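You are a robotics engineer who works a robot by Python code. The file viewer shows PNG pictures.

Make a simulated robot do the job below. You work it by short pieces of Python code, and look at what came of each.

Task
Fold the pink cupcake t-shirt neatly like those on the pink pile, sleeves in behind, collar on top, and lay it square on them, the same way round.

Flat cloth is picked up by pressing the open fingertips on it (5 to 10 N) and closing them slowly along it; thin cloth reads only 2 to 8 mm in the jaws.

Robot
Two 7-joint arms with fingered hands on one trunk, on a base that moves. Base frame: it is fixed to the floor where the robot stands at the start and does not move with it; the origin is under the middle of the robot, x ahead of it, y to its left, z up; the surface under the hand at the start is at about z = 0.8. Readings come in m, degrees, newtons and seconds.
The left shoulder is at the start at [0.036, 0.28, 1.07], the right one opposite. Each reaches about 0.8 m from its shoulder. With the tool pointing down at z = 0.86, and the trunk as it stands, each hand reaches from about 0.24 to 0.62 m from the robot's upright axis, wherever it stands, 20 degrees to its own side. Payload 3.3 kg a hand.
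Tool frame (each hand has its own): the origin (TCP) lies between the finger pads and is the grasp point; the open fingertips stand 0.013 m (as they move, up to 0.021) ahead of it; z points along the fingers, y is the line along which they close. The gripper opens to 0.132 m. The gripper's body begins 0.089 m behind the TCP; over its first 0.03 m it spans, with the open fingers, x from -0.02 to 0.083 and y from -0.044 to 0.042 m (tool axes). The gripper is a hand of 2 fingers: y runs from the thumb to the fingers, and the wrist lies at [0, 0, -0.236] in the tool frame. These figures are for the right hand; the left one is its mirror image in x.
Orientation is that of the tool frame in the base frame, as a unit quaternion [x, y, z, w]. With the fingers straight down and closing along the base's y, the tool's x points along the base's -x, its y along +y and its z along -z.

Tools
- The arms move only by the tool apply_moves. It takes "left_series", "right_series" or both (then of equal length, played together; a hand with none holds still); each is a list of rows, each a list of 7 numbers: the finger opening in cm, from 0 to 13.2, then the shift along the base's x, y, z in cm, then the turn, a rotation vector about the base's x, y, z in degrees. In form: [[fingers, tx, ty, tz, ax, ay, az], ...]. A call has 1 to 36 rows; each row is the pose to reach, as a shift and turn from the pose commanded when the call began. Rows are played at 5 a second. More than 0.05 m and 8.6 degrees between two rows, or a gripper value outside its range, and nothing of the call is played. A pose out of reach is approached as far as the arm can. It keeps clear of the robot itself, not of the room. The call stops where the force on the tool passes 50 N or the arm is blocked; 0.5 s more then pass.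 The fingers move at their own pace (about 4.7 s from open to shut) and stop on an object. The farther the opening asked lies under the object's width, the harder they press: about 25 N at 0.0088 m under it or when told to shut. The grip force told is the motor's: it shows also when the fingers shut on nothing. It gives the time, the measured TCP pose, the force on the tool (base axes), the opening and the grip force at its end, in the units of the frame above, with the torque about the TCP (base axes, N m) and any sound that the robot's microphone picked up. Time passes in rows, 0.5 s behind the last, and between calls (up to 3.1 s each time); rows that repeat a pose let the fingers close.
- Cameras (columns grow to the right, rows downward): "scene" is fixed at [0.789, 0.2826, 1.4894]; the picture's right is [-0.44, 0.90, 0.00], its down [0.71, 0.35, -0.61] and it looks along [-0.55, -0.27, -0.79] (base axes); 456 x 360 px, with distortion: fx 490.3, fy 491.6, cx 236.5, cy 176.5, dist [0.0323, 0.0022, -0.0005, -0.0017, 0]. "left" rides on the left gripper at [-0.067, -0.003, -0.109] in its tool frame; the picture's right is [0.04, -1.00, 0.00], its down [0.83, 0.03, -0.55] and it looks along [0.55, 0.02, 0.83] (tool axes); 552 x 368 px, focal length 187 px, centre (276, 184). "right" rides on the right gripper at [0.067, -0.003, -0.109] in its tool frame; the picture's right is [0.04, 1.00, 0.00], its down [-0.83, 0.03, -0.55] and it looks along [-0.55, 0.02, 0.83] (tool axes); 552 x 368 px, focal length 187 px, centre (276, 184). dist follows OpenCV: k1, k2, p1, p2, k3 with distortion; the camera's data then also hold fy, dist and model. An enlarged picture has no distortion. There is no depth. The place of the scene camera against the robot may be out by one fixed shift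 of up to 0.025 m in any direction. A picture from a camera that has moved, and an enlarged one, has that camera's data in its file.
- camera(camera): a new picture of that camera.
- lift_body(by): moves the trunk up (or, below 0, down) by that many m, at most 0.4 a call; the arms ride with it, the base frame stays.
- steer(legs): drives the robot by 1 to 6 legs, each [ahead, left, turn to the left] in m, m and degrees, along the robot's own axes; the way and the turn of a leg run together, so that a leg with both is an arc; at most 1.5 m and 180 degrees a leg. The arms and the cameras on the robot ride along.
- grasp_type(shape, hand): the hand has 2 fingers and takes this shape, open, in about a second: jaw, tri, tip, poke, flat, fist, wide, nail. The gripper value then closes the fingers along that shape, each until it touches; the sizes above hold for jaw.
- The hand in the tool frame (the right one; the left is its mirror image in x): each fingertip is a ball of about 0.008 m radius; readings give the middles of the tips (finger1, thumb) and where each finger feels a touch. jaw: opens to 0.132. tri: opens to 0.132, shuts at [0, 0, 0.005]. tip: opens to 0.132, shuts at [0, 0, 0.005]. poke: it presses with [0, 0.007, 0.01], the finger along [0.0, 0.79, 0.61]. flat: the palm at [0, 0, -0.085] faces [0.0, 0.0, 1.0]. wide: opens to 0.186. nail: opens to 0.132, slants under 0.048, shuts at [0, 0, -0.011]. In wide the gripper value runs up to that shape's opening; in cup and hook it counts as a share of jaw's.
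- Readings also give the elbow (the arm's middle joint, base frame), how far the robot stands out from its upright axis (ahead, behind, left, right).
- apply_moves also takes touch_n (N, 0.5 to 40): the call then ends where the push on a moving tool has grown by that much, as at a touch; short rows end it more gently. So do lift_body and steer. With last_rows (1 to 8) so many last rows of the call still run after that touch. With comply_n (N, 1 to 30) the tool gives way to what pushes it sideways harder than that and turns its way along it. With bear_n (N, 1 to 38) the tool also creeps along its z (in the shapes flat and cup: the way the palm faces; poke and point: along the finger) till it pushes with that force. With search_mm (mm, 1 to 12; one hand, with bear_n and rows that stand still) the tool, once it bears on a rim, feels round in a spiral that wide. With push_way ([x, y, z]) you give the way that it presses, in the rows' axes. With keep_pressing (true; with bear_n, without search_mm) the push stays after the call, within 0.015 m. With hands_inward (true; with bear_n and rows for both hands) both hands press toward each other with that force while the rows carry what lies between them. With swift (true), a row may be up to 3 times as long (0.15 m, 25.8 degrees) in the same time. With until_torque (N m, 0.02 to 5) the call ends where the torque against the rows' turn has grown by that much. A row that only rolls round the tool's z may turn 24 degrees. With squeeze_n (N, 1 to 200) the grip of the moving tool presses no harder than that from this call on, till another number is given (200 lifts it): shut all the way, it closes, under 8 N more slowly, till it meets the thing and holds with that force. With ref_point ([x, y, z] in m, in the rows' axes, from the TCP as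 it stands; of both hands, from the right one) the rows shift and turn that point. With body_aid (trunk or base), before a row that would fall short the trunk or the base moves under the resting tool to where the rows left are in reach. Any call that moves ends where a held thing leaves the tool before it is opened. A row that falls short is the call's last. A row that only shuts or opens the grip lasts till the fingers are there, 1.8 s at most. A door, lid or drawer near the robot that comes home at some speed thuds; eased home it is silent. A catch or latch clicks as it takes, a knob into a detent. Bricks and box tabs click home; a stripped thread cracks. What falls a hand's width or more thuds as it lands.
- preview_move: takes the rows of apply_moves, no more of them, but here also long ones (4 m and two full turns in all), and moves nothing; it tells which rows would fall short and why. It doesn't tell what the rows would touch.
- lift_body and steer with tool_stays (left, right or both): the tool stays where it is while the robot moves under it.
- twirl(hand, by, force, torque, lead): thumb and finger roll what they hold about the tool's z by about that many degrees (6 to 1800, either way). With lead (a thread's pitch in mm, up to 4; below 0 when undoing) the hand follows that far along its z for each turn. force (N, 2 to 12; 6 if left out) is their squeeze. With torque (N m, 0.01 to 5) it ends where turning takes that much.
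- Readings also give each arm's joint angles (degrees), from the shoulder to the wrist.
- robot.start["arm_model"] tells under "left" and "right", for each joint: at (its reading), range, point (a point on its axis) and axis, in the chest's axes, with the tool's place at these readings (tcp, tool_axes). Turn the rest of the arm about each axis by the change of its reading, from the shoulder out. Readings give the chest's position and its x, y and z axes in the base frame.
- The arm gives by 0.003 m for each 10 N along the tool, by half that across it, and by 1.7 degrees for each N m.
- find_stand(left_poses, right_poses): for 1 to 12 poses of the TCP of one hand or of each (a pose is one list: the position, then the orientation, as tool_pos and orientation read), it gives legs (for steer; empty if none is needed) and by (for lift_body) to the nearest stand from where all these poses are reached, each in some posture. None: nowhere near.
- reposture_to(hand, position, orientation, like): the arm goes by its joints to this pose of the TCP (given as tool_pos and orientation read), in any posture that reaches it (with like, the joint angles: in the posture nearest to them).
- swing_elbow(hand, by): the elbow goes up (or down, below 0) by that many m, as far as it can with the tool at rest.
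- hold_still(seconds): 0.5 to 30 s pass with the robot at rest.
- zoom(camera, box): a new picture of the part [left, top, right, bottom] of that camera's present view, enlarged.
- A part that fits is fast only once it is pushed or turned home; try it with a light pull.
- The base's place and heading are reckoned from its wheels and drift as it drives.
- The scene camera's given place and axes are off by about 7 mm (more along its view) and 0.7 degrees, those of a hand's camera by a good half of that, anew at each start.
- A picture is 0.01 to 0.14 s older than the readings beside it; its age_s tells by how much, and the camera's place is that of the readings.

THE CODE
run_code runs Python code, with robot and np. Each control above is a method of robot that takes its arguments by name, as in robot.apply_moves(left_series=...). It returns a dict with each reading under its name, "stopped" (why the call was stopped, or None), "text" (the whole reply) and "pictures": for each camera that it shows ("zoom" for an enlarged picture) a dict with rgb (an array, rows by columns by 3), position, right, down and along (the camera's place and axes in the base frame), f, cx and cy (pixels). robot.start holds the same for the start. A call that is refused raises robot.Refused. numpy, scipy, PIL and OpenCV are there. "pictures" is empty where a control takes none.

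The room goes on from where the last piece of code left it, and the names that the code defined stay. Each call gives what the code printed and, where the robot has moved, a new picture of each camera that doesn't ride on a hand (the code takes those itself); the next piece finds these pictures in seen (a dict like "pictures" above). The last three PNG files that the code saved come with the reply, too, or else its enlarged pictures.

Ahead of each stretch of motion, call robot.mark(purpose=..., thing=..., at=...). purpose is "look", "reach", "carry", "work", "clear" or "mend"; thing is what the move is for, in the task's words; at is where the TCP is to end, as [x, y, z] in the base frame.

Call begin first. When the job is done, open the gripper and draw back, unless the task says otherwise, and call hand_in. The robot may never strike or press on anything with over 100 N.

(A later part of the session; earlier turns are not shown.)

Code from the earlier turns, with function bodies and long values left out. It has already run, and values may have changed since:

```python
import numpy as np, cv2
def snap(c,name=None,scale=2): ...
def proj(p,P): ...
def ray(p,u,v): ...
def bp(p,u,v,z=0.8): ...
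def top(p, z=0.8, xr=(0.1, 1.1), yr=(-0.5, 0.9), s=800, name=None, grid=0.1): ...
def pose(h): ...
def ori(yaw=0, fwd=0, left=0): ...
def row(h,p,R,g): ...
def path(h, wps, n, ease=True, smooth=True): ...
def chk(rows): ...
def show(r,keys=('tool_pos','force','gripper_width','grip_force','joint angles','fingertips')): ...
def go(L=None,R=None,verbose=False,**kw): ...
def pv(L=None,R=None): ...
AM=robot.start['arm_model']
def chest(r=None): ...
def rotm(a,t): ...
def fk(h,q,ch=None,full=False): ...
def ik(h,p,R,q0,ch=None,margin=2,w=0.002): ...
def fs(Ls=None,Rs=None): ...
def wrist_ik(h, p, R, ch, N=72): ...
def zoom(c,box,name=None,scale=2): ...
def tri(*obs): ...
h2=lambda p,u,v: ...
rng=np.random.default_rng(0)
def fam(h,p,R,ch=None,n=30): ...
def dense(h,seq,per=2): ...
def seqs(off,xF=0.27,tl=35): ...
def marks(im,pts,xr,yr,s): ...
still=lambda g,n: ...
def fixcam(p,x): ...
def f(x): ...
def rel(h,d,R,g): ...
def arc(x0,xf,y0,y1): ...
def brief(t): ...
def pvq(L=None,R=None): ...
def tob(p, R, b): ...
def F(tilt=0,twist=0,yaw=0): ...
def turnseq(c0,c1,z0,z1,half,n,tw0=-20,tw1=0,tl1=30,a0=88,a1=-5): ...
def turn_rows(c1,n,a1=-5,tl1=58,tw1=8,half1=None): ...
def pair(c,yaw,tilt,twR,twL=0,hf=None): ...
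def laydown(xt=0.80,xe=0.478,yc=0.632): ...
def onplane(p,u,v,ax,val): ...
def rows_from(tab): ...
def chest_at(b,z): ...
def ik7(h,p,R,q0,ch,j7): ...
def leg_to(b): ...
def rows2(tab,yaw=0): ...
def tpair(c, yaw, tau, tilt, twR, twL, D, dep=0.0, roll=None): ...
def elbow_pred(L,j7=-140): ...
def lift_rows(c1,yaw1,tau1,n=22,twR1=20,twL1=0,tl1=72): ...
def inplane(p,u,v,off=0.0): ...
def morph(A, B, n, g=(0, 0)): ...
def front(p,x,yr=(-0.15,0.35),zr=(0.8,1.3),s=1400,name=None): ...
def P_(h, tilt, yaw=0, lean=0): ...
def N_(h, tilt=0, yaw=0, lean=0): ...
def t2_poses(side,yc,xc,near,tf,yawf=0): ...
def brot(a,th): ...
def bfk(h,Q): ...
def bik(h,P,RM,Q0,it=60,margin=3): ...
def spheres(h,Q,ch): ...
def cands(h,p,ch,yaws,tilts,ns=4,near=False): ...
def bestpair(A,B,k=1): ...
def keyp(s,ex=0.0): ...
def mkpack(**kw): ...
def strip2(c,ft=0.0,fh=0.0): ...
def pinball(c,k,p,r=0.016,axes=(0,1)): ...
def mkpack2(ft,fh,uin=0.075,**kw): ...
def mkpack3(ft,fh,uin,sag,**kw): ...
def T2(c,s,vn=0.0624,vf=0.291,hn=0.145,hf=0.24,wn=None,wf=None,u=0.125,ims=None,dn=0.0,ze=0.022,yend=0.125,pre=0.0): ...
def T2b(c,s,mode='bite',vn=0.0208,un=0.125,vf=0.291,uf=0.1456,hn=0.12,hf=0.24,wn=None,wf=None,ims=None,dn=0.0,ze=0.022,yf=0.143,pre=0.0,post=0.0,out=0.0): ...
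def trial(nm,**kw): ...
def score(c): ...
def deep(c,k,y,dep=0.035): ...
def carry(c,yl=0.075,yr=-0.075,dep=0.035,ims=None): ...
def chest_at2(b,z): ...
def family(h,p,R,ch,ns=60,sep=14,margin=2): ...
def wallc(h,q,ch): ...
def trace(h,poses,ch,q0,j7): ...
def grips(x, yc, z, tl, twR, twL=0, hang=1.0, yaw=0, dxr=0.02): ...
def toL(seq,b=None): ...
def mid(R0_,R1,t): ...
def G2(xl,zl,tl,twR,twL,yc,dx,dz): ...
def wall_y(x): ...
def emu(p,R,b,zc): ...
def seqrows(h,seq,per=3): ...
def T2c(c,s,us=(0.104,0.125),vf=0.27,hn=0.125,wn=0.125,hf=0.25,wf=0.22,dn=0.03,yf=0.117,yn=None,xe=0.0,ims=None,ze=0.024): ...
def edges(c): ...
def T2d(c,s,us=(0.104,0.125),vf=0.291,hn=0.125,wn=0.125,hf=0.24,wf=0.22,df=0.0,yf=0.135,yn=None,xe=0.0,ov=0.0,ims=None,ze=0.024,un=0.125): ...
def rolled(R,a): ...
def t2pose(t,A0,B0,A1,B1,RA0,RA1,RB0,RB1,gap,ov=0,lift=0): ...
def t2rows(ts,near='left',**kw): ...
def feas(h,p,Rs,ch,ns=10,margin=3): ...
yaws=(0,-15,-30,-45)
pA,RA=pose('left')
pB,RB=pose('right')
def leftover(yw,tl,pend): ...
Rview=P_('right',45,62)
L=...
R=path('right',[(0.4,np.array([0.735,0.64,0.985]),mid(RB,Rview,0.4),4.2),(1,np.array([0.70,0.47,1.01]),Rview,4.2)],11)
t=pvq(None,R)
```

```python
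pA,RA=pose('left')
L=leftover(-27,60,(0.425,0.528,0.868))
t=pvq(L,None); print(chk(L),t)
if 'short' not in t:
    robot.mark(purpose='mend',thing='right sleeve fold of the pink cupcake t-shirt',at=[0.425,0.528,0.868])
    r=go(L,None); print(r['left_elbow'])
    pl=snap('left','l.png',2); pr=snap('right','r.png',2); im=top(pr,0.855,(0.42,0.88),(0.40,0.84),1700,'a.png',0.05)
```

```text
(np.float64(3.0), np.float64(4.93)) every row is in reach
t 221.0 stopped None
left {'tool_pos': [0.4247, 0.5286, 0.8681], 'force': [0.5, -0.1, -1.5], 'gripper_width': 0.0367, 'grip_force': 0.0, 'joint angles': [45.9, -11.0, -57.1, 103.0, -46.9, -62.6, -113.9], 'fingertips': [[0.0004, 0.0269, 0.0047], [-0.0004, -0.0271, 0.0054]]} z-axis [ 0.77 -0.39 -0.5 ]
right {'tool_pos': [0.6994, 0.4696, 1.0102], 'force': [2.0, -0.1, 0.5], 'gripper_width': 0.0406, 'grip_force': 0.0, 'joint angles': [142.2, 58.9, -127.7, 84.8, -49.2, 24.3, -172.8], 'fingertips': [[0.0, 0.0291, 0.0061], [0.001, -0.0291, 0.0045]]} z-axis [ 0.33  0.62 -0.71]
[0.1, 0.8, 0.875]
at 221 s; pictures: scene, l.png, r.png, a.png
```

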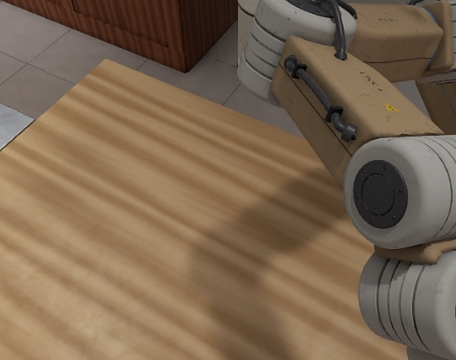

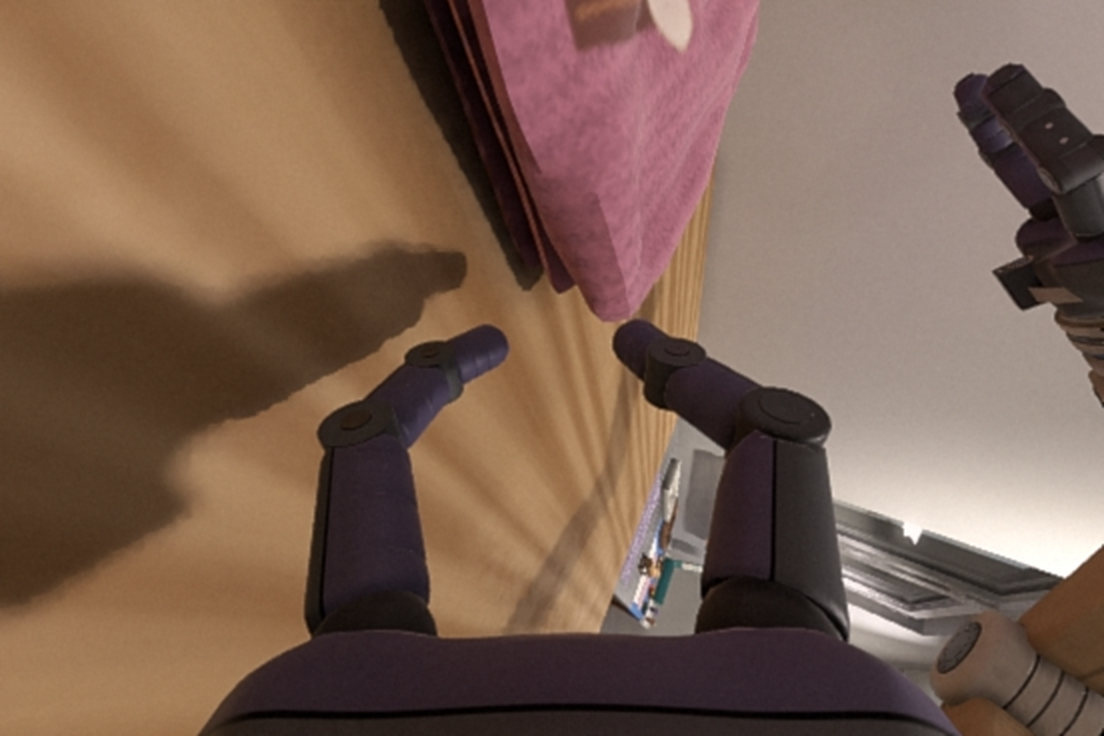

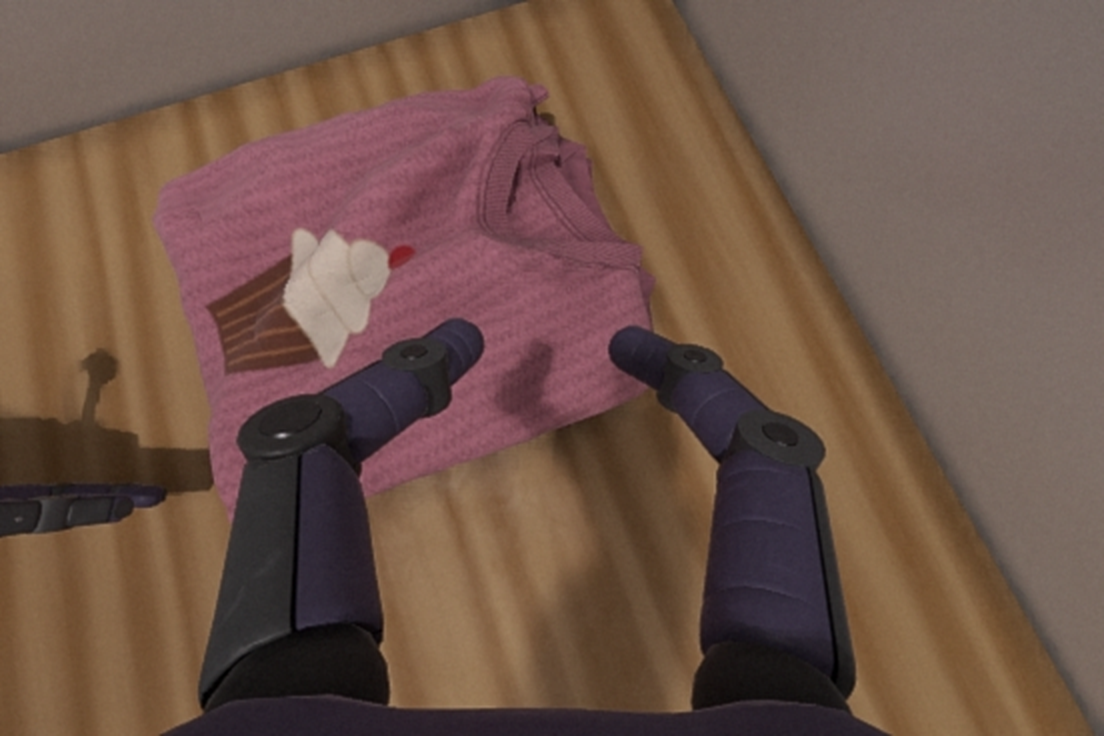

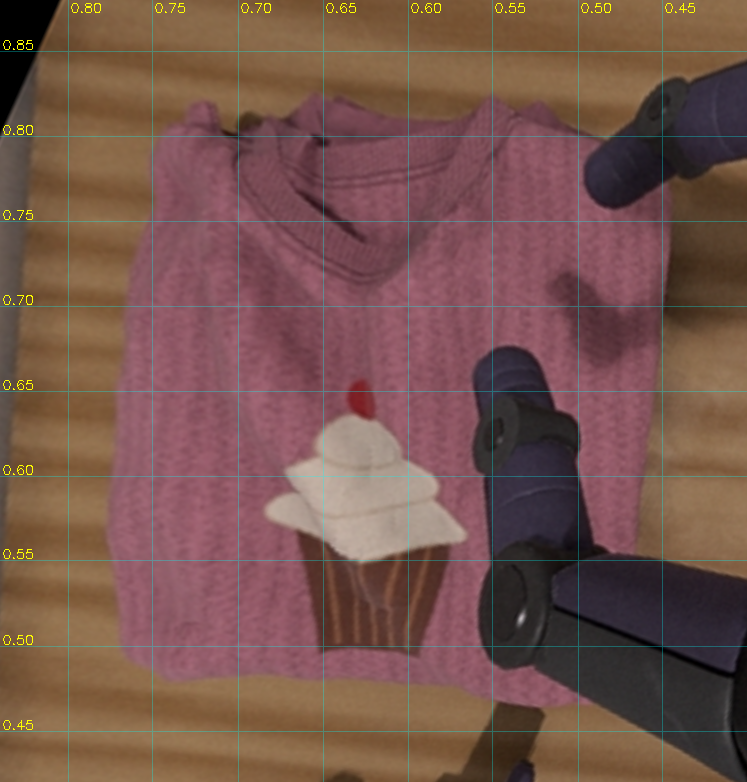

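```python
print('corner',[onplane(pl,615,320,0,x) for x in (0.465,0.475,0.485)])
print('crest by right cam',[onplane(pr,u,v,2,z) for u,v in ((232,520),(210,450),(195,350)) for z in (0.85,0.86)])
print('crest front by left cam',[onplane(pl,u,v,0,0.468) for u,v in ((600,195),(560,190),(530,170))],[onplane(pl,u,v,0,0.475) for u,v in ((635,290),(585,300))])
print('pile NR',onplane(pl,558,292,2,0.822),onplane(pl,575,286,2,0.829),onplane(pl,510,130,2,0.826))
print('cupcake tip',tri(h2(pl,683,50),h2(pr,331,367)),'cup base R',tri(h2(pl,578,50),h2(pr,225,373)))
z=zoom('left',(250,80,370,190),'a.png',2)
```

```text
corner [array([0.465, 0.499, 0.871]), array([0.475, 0.485, 0.865]), array([0.485, 0.47 , 0.859])]
crest by right cam [array([0.464, 0.493, 0.85 ]), array([0.472, 0.492, 0.86 ]), array([0.464, 0.547, 0.85 ]), array([0.472, 0.543, 0.86 ]), array([0.476, 0.624, 0.85 ]), array([0.483, 0.618, 0.86 ])]
crest front by left cam [array([0.468, 0.559, 0.873]), array([0.468, 0.56 , 0.859]), array([0.468, 0.567, 0.849])] [array([0.475, 0.509, 0.877]), array([0.475, 0.496, 0.851])]
pile NR [0.492 0.476 0.822] [0.5   0.474 0.829] [0.494 0.566 0.826]
cupcake tip (array([0.5705, 0.5571, 0.8692]), array([0.0017, 0.0017])) cup base R (array([0.4964, 0.5893, 0.8597]), array([0.0026, 0.0026]))
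at 221 s; pictures: a.png
```

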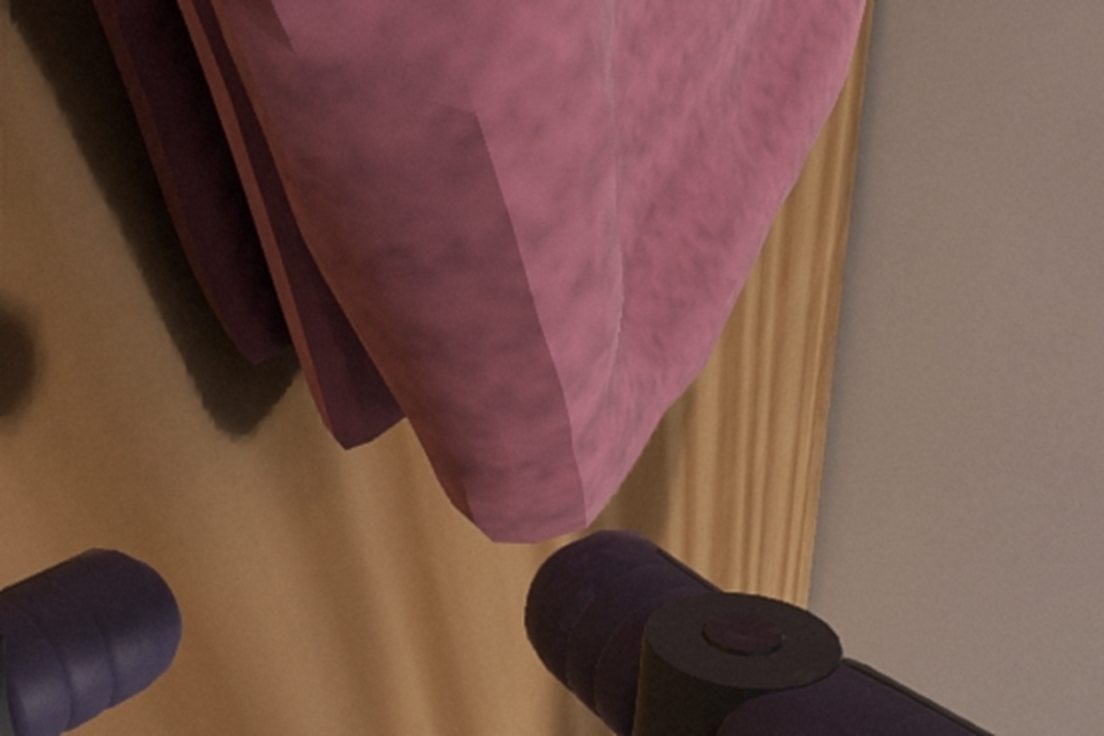

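```python
Rb=F(60,0,-27); pb=np.array([0.493,0.506,0.863]); Rpin=P_('right',48,57); ppin=np.array([0.753,0.493,0.850])
n=13
L=path('left',[(0.45,np.array([0.452,0.521,0.866]),Rb,4.3),(0.8,pb,Rb,4.3),(1,pb,Rb,3.6)],n,ease=False)
R=path('right',[(0.6,np.array([0.748,0.488,0.895]),Rpin,4.2),(1,ppin,Rpin,4.2)],n)
for g in (2.8,2.0,1.2,0,0): L.append(row('left',pb,Rb,g)); R.append(R[n-1])
t=pvq(L,R); print(chk(L),chk(R),t)
if 'short' not in t:
    robot.mark(purpose='mend',thing='right sleeve fold of the pink cupcake t-shirt',at=[0.753,0.493,0.85])
    r=go(L,R); print(r['left_elbow'],[l for l in r['text'].split('\n') if 'touch' in l or 'mean' in l])
    pl=snap('left','l.png',2); pr=snap('right','r.png',2)
```

```text
(np.float64(1.28), np.float64(0.05)) (np.float64(1.88), np.float64(0.97)) every row is in reach
t 226.7 stopped None
left {'tool_pos': [0.4935, 0.5055, 0.8631], 'force': [0.6, 0.2, -1.6], 'gripper_width': 0.0137, 'grip_force': 24.5, 'joint angles': [67.6, -14.5, -75.0, 81.4, -32.7, -44.4, -102.5], 'fingertips': [[0.0002, 0.0092, 0.0016], [0.0002, -0.0105, 0.0036]]} z-axis [ 0.77 -0.39 -0.5 ]
right {'tool_pos': [0.7529, 0.4933, 0.8502], 'force': [1.5, -0.1, 1.3], 'gripper_width': 0.0311, 'grip_force': 1.0, 'joint angles': [113.1, 56.9, -128.4, 78.5, -20.6, 12.0, -171.7], 'fingertips': [[-0.0003, 0.0217, 0.0048], [0.0009, -0.0228, 0.0038]]} z-axis [ 0.4   0.62 -0.67]
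[0.153, 0.81, 0.959] ['left_mean force: [0.45, 0.09, -1.69]', 'right_mean force: [1.45, -0.19, 1.38]']
at 227 s; pictures: scene, l.png, r.png
```

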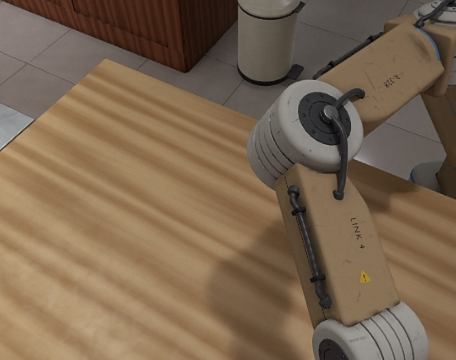

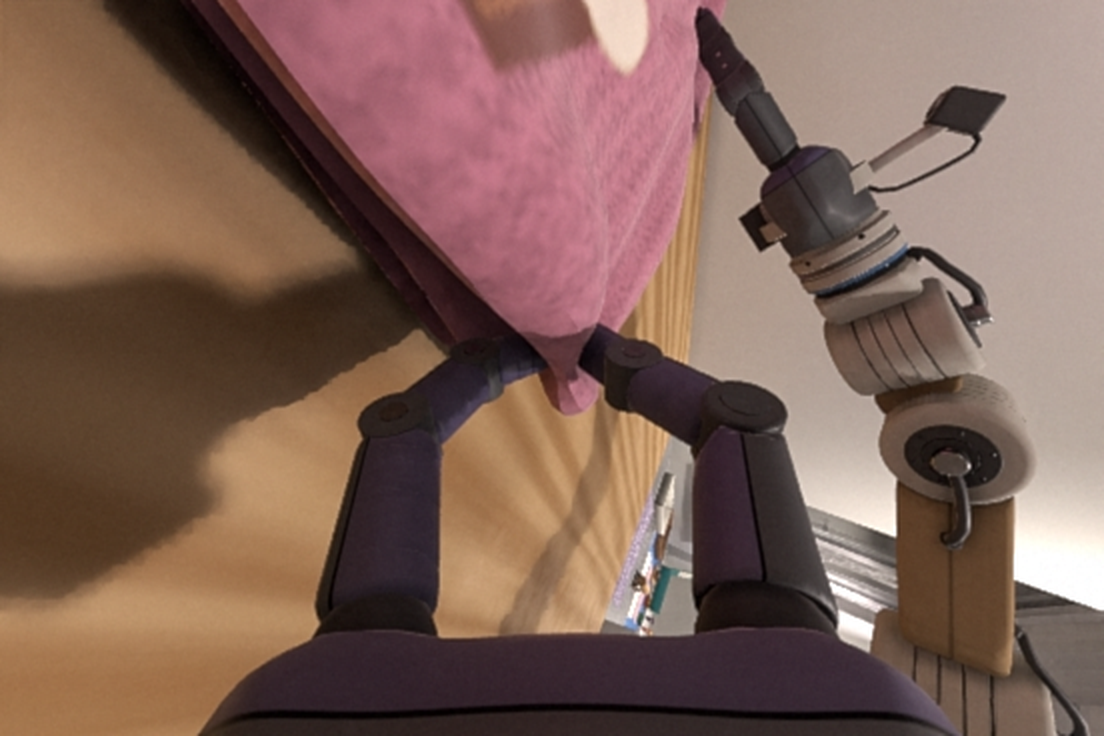

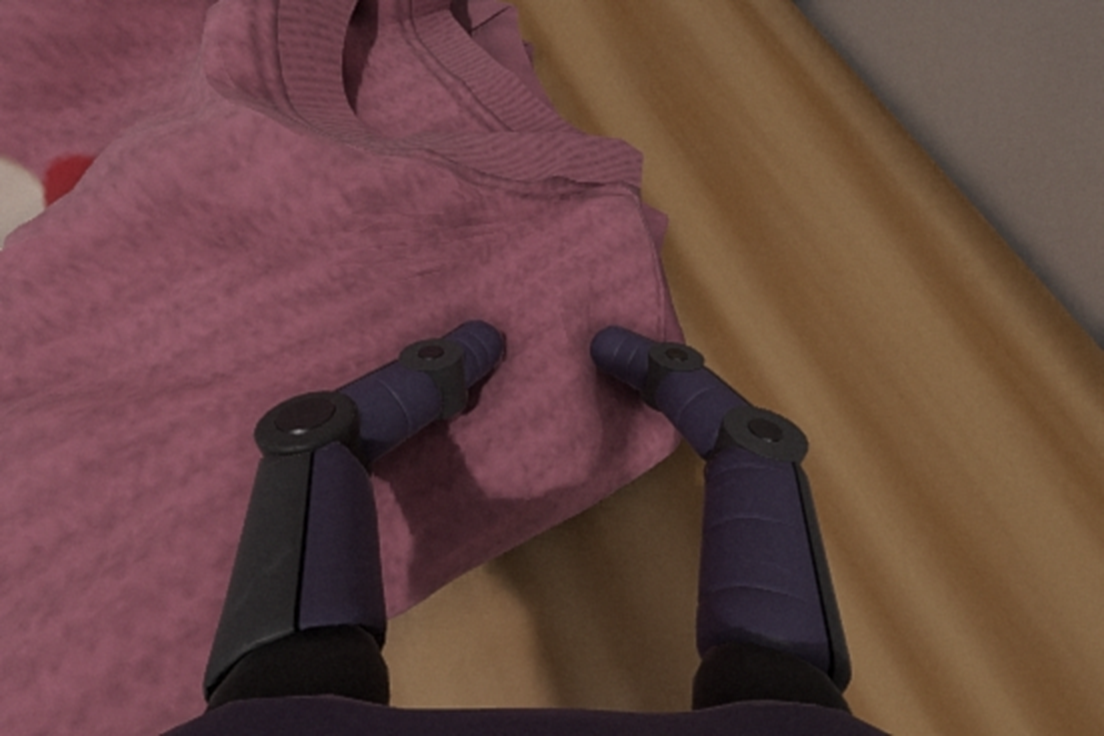

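```python
pB,RB=pose('right'); RB2=rolled(RB,2.0); print(RB2.apply([0,1,0]))
R=[row('right',pB+[0,0,-0.0025],RB2,3.3)]*2+[row('right',pB+[0,0,-0.0025],RB2,float(g)) for g in np.linspace(3.0,0,10)]+[row('right',pB+[0,0,-0.0025],RB2,0)]
r=go(None,R); print([l for l in r['text'].split('\n') if 'touch' in l or 'mean' in l])
pr=snap('right','r.png',2); z=zoom('right',(215,120,335,230),'a.png',2)
```

```text
[ 0.82640854 -0.56249548 -0.02545108]
t 230.1 stopped None
left {'tool_pos': [0.4935, 0.5056, 0.8631], 'force': [0.6, 0.2, -1.8], 'gripper_width': 0.0137, 'grip_force': 24.9, 'joint angles': [67.6, -14.5, -75.0, 81.4, -32.7, -44.4, -102.5], 'fingertips': [[0.0002, 0.0092, 0.0016], [0.0002, -0.0105, 0.0036]]} z-axis [ 0.77 -0.39 -0.5 ]
right {'tool_pos': [0.7537, 0.4934, 0.848], 'force': [1.5, 0.0, 1.5], 'gripper_width': 0.0078, 'grip_force': 25.0, 'joint angles': [112.3, 57.0, -127.8, 78.3, -20.3, 11.8, -169.9], 'fingertips': [[0.0003, 0.0056, 0.0031], [-0.0001, -0.0099, 0.0023]]} z-axis [ 0.41  0.62 -0.67]
['left_mean force: [0.56, 0.07, -1.67]', 'right_mean force: [1.64, -0.2, 1.62]']
at 230 s; pictures: scene, r.png, a.png
```

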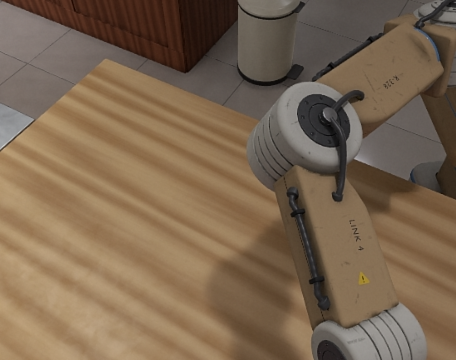

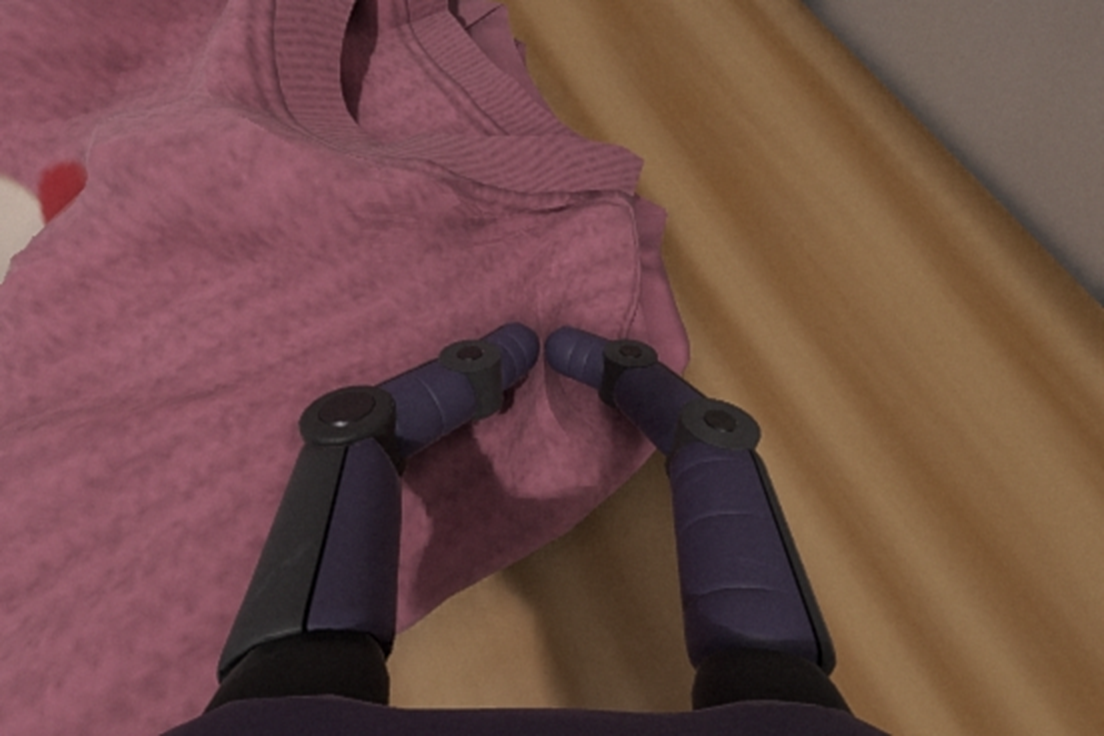

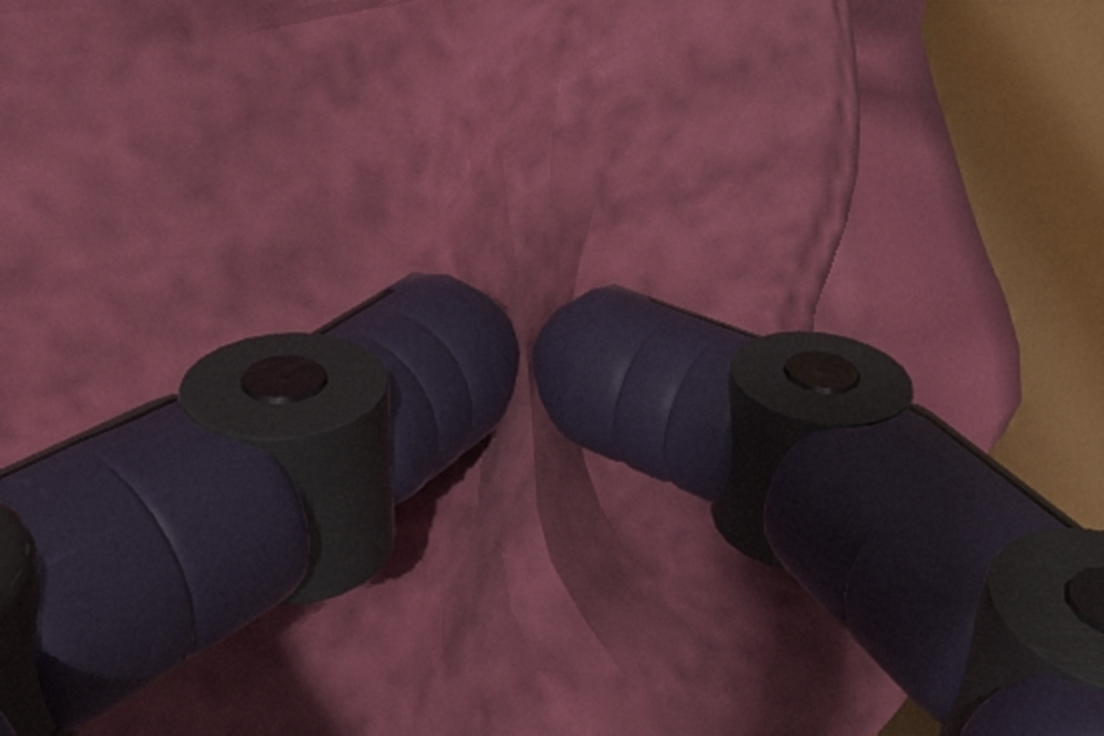

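```python
pB,RB=pose('right'); pA,RA=pose('left'); pB0=pB.copy(); pA0=pA.copy(); RB0=RB; RA0=RA
R=[row('right',pB+np.array(d),RB,0) for d in ((0,0,0.006),(0,0.001,0.015),(0,0.004,0.026),(0,0.009,0.038),(0,0.016,0.05))]
L=[row('left',pA+np.array(d),RA,0) for d in ((0,0,0),(0,0,0.002),(0.001,0.001,0.005),(0.002,0.004,0.01),(0.003,0.008,0.016))]
r=go(L,R)
pr=snap('right','r.png',2); pl=snap('left','l.png',2)
```

```text
t 231.9 stopped None
left {'tool_pos': [0.4961, 0.514, 0.8789], 'force': [0.0, -0.8, -1.6], 'gripper_width': 0.0137, 'grip_force': 25.5, 'joint angles': [69.1, -14.0, -72.0, 82.1, -36.8, -44.3, -100.7], 'fingertips': [[0.0002, 0.0092, 0.0016], [0.0002, -0.0105, 0.0036]]} z-axis [ 0.77 -0.39 -0.5 ]
right {'tool_pos': [0.7538, 0.5095, 0.8979], 'force': [2.0, -0.1, 0.0], 'gripper_width': 0.0076, 'grip_force': 25.4, 'joint angles': [118.7, 54.9, -126.3, 78.4, -27.3, 13.2, -167.6], 'fingertips': [[0.0003, 0.0056, 0.0031], [-0.0001, -0.0099, 0.0023]]} z-axis [ 0.41  0.62 -0.67]
at 232 s; pictures: scene, r.png, l.png
```

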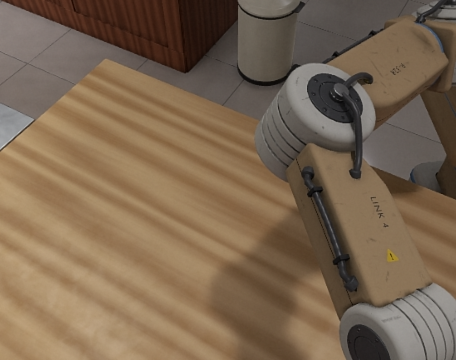

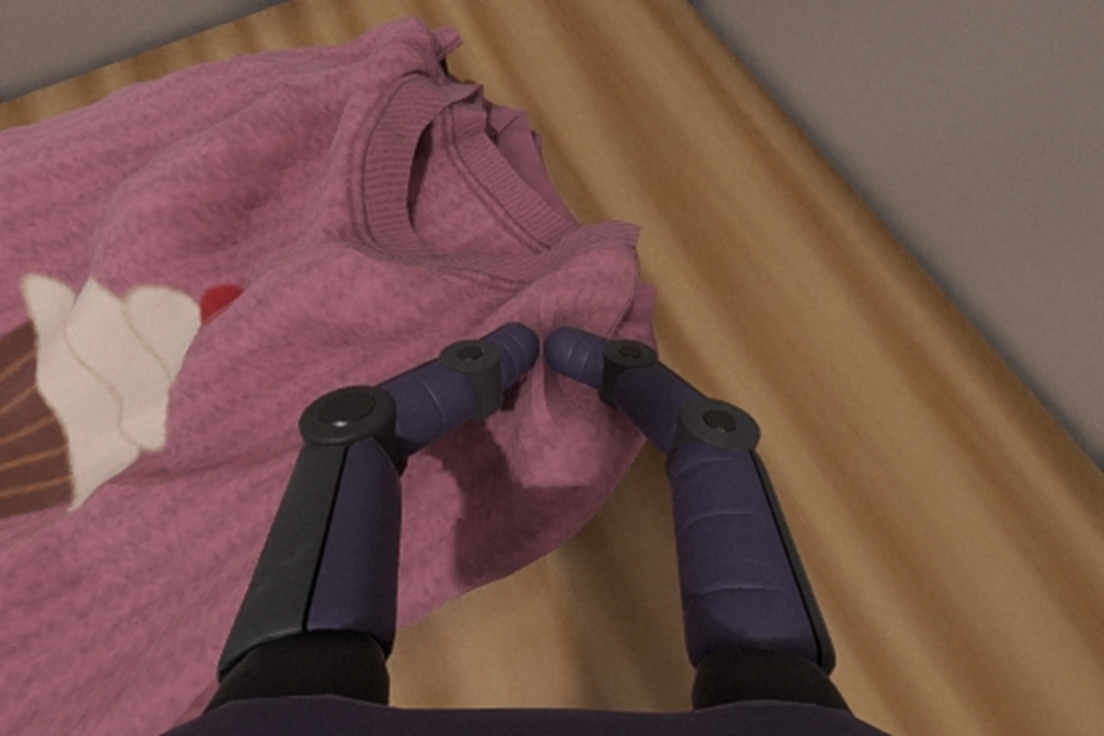

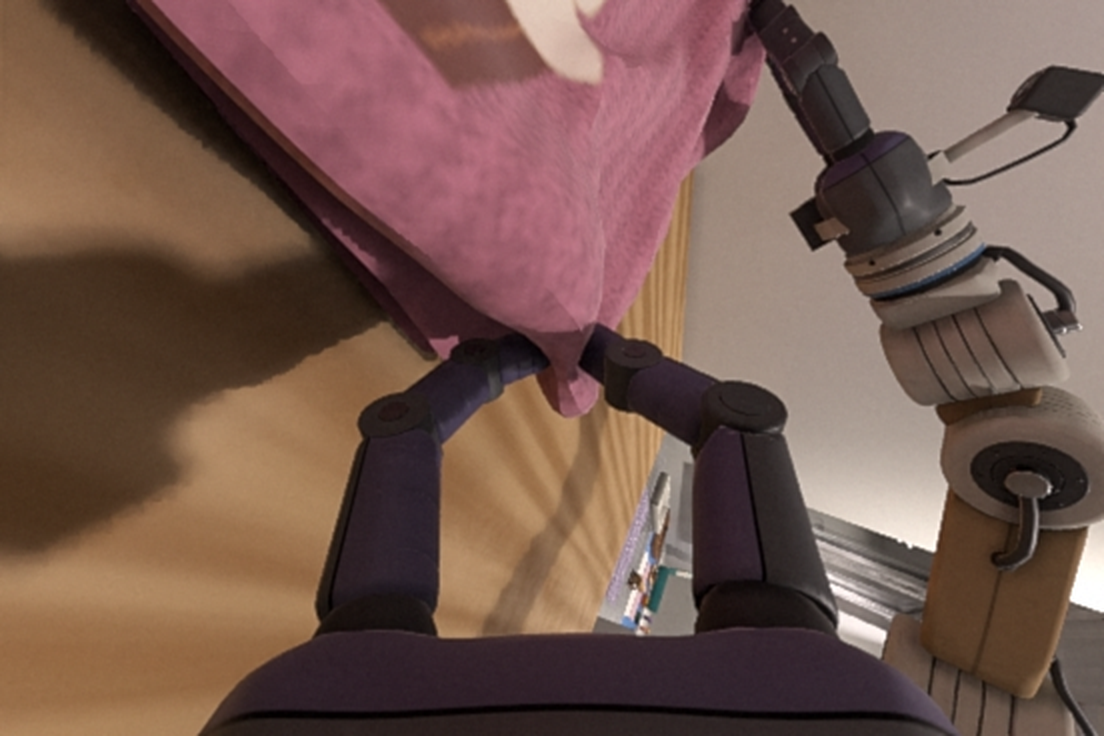

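```python
GAP=np.linalg.norm(pB0-pA0)-0.001; print(GAP)
A1=np.array([0.53,0.628,0.992]); B1=np.array([0.767,0.700,1.088]); RA1=F(65,0,-18); RB1=P_('right',64,48)
KW=dict(A0=pA0,B0=pB0,A1=A1,B1=B1,RA0=RA0,RA1=RA1,RB0=RB0,RB1=RB1,gap=GAP)
u=np.linspace(0,1,17)[1:]; ts=0.15+0.85*(0.5*u+0.5*(0.5-0.5*np.cos(np.pi*u)))
L,R=t2rows(ts,lift=0.015,**KW); t=pvq(L,R); print(chk(L),chk(R),t); print(elbow_pred(L,-100).round(3)[::3])
```

```text
0.2599231496053963
(np.float64(1.56), np.float64(1.83)) (np.float64(2.14), np.float64(3.2)) every row is in reach
[[0.155 0.822 0.966]
 [0.154 0.828 0.967]
 [0.154 0.834 0.971]
 [0.155 0.84  0.979]
 [0.158 0.845 0.99 ]
 [0.159 0.848 0.999]]
at 232 s; pictures: scene
```

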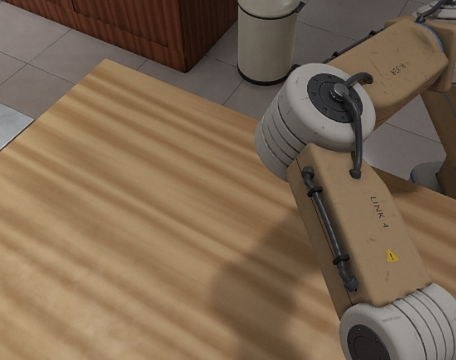

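```python
KW['RA1']=F(65,0,-7)
L,R=t2rows(ts,lift=0.015,**KW); t=pvq(L,R); e=elbow_pred(L,-100); print(chk(L),chk(R),t,e[:,1].max())
if 'short' not in t and e[:,1].max()<0.84:
    robot.mark(purpose='mend',thing='right sleeve fold of the pink cupcake t-shirt',at=[float(x) for x in B1])
    r=go(L,R); print(r['left_elbow'])
    pr=snap('right','r.png',2); pl=snap('left','l.png',2)
```

```text
(np.float64(1.56), np.float64(3.69)) (np.float64(2.14), np.float64(3.2)) every row is in reach 0.8199007223946878
t 235.7 stopped None
left {'tool_pos': [0.5371, 0.6275, 0.9913], 'force': [0.4, 0.0, -2.1], 'gripper_width': 0.0134, 'grip_force': 25.1, 'joint angles': [76.8, -13.1, -54.7, 82.9, -50.5, -60.4, -89.9], 'fingertips': [[0.0002, 0.0092, 0.0016], [0.0002, -0.0105, 0.0036]]} z-axis [ 0.9  -0.11 -0.42]
right {'tool_pos': [0.7673, 0.7002, 1.0885], 'force': [1.8, 0.2, -0.2], 'gripper_width': 0.0076, 'grip_force': 24.8, 'joint angles': [124.0, 24.6, -117.5, 58.0, -31.3, 3.8, -148.8], 'fingertips': [[0.0003, 0.0056, 0.0031], [-0.0001, -0.0099, 0.0023]]} z-axis [ 0.6   0.67 -0.44]
[0.165, 0.83, 1.007]
at 236 s; pictures: scene, r.png, l.png
```

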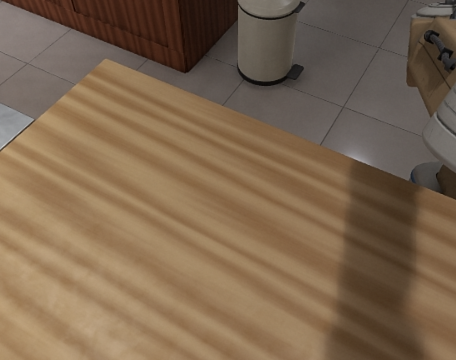

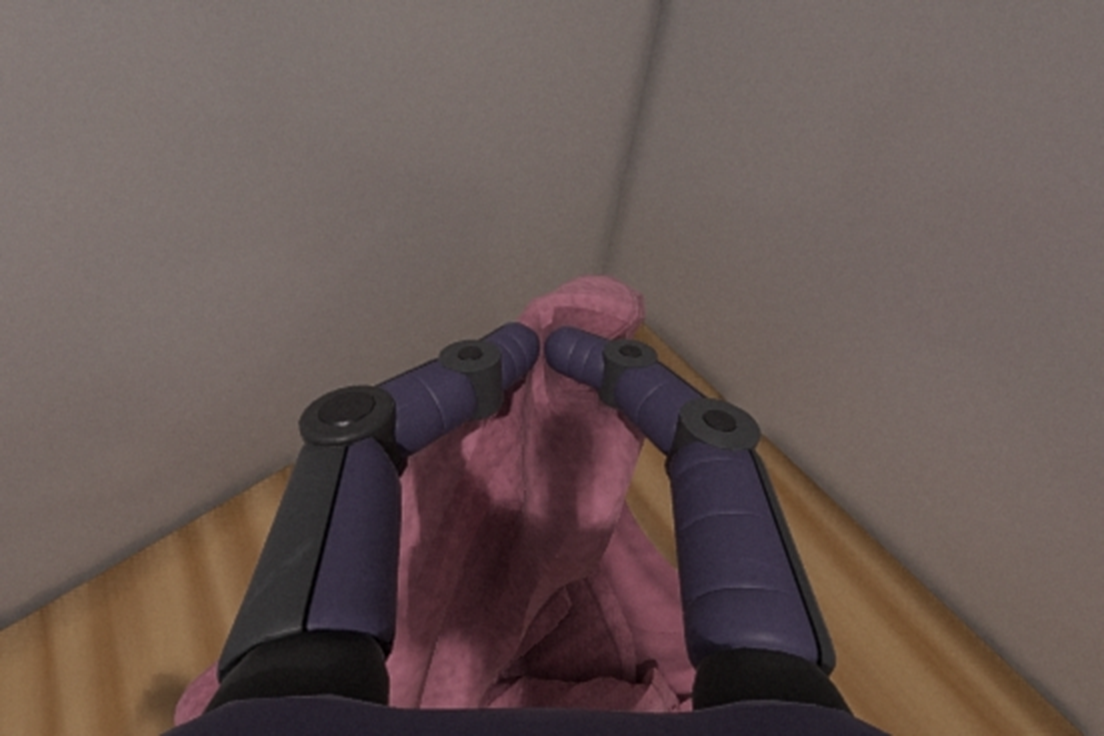

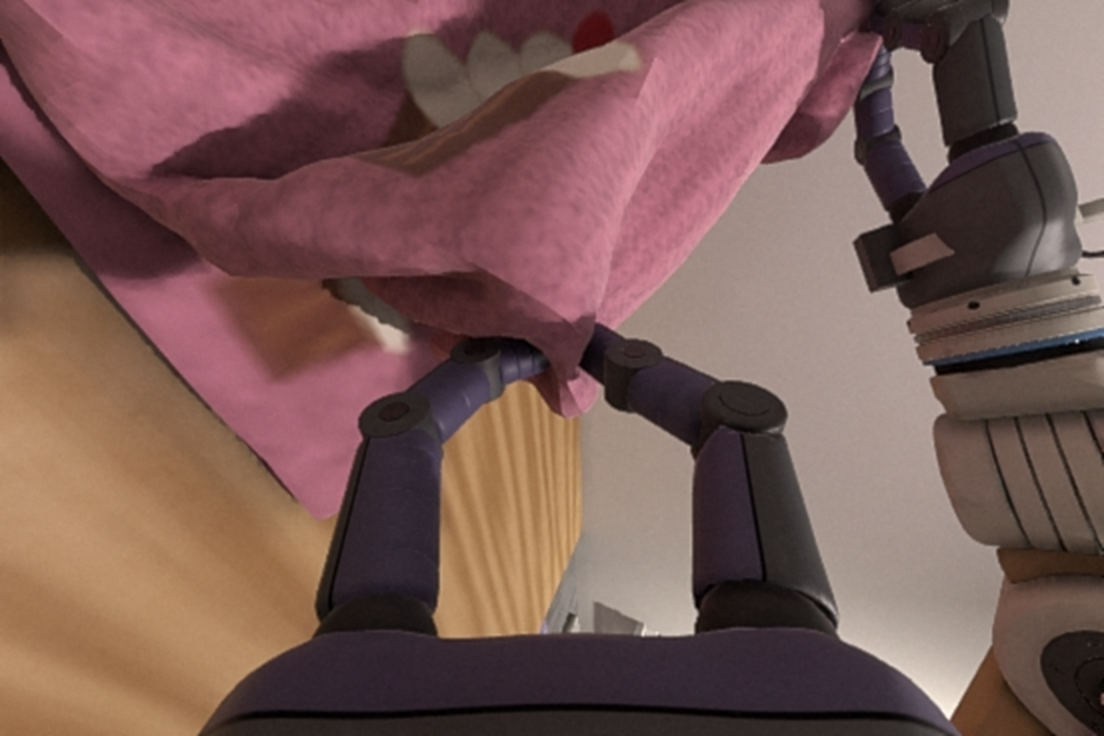

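```python
z=zoom('right',(185,230,365,360),'a.png',2)
for nm,(u_,v_) in dict(pile_edge=(660,560),cuffA=(570,585),cuffB=(600,580),cuffC=(637,675),hem=(660,665),lowleft=(490,690)).items(): print(nm,onplane(pr,u_,v_,2,0.845))
print('pile NR',onplane(pl,325,519,2,0.827),'crest touch',onplane(pl,200,262,2,0.84),onplane(pl,60,130,2,0.84))
```

```text
pile_edge [0.811 0.598 0.845]
cuffA [0.741 0.635 0.845]
cuffB [0.762 0.621 0.845]
cuffC [0.739 0.56  0.845]
hem [0.756 0.552 0.845]
lowleft [0.653 0.625 0.845]
pile NR [0.492 0.48  0.827] crest touch [0.519 0.654 0.84 ] [0.509 0.703 0.84 ]
at 238 s; pictures: a.png
```

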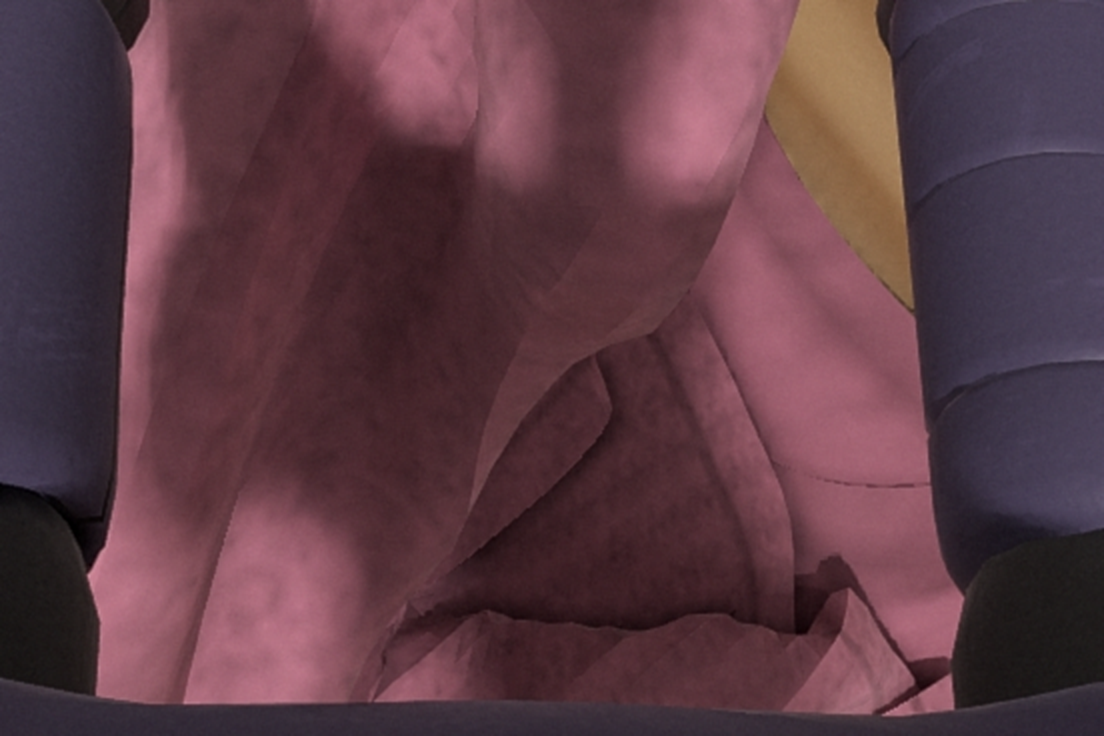

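```python
Ae=np.array([0.505,0.498,0.862]); Be=np.array([0.764,0.479,0.856])
KW2=dict(KW); KW2.update(A0=Ae,B0=Be,RB0=P_('right',48,57))
u=np.linspace(0,1,21)[1:]; ts2=1-(0.5*u+0.5*(0.5-0.5*np.cos(np.pi*u)))
L,R=t2rows(ts2,ov=0.008,lift=0.008,**KW2); t=pvq(L,R); e=elbow_pred(L,-95); print(chk(L),chk(R),t,e[:,1].max())
if 'short' not in t and e[:,1].max()<0.845:
    robot.mark(purpose='mend',thing='right sleeve fold of the pink cupcake t-shirt',at=[float(x) for x in Be])
    r=go(L,R); print(r['left_elbow'])
    pr=snap('right','r.png',2); pl=snap('left','l.png',2); im=top(pr,0.855,(0.55,0.88),(0.38,0.71),2200,'a.png',0.05)
```

```text
(np.float64(1.2), np.float64(1.31)) (np.float64(2.07), np.float64(1.18)) every row is in reach 0.8253455544217051
t 242.6 stopped None
left {'tool_pos': [0.5043, 0.4981, 0.8616], 'force': [0.4, 0.1, -1.0], 'gripper_width': 0.0134, 'grip_force': 24.7, 'joint angles': [76.0, -16.4, -83.7, 77.2, -30.0, -38.9, -92.4], 'fingertips': [[0.0002, 0.0092, 0.0016], [0.0002, -0.0105, 0.0036]]} z-axis [ 0.78 -0.39 -0.5 ]
right {'tool_pos': [0.7635, 0.4789, 0.8553], 'force': [1.3, 0.5, 0.5], 'gripper_width': 0.0076, 'grip_force': 24.8, 'joint angles': [113.3, 57.6, -128.2, 75.2, -21.1, 15.7, -173.3], 'fingertips': [[0.0003, 0.0056, 0.0031], [-0.0001, -0.0099, 0.0023]]} z-axis [ 0.4   0.63 -0.67]
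[0.167, 0.807, 0.993]
at 243 s; pictures: scene, r.png, l.png, a.png
```

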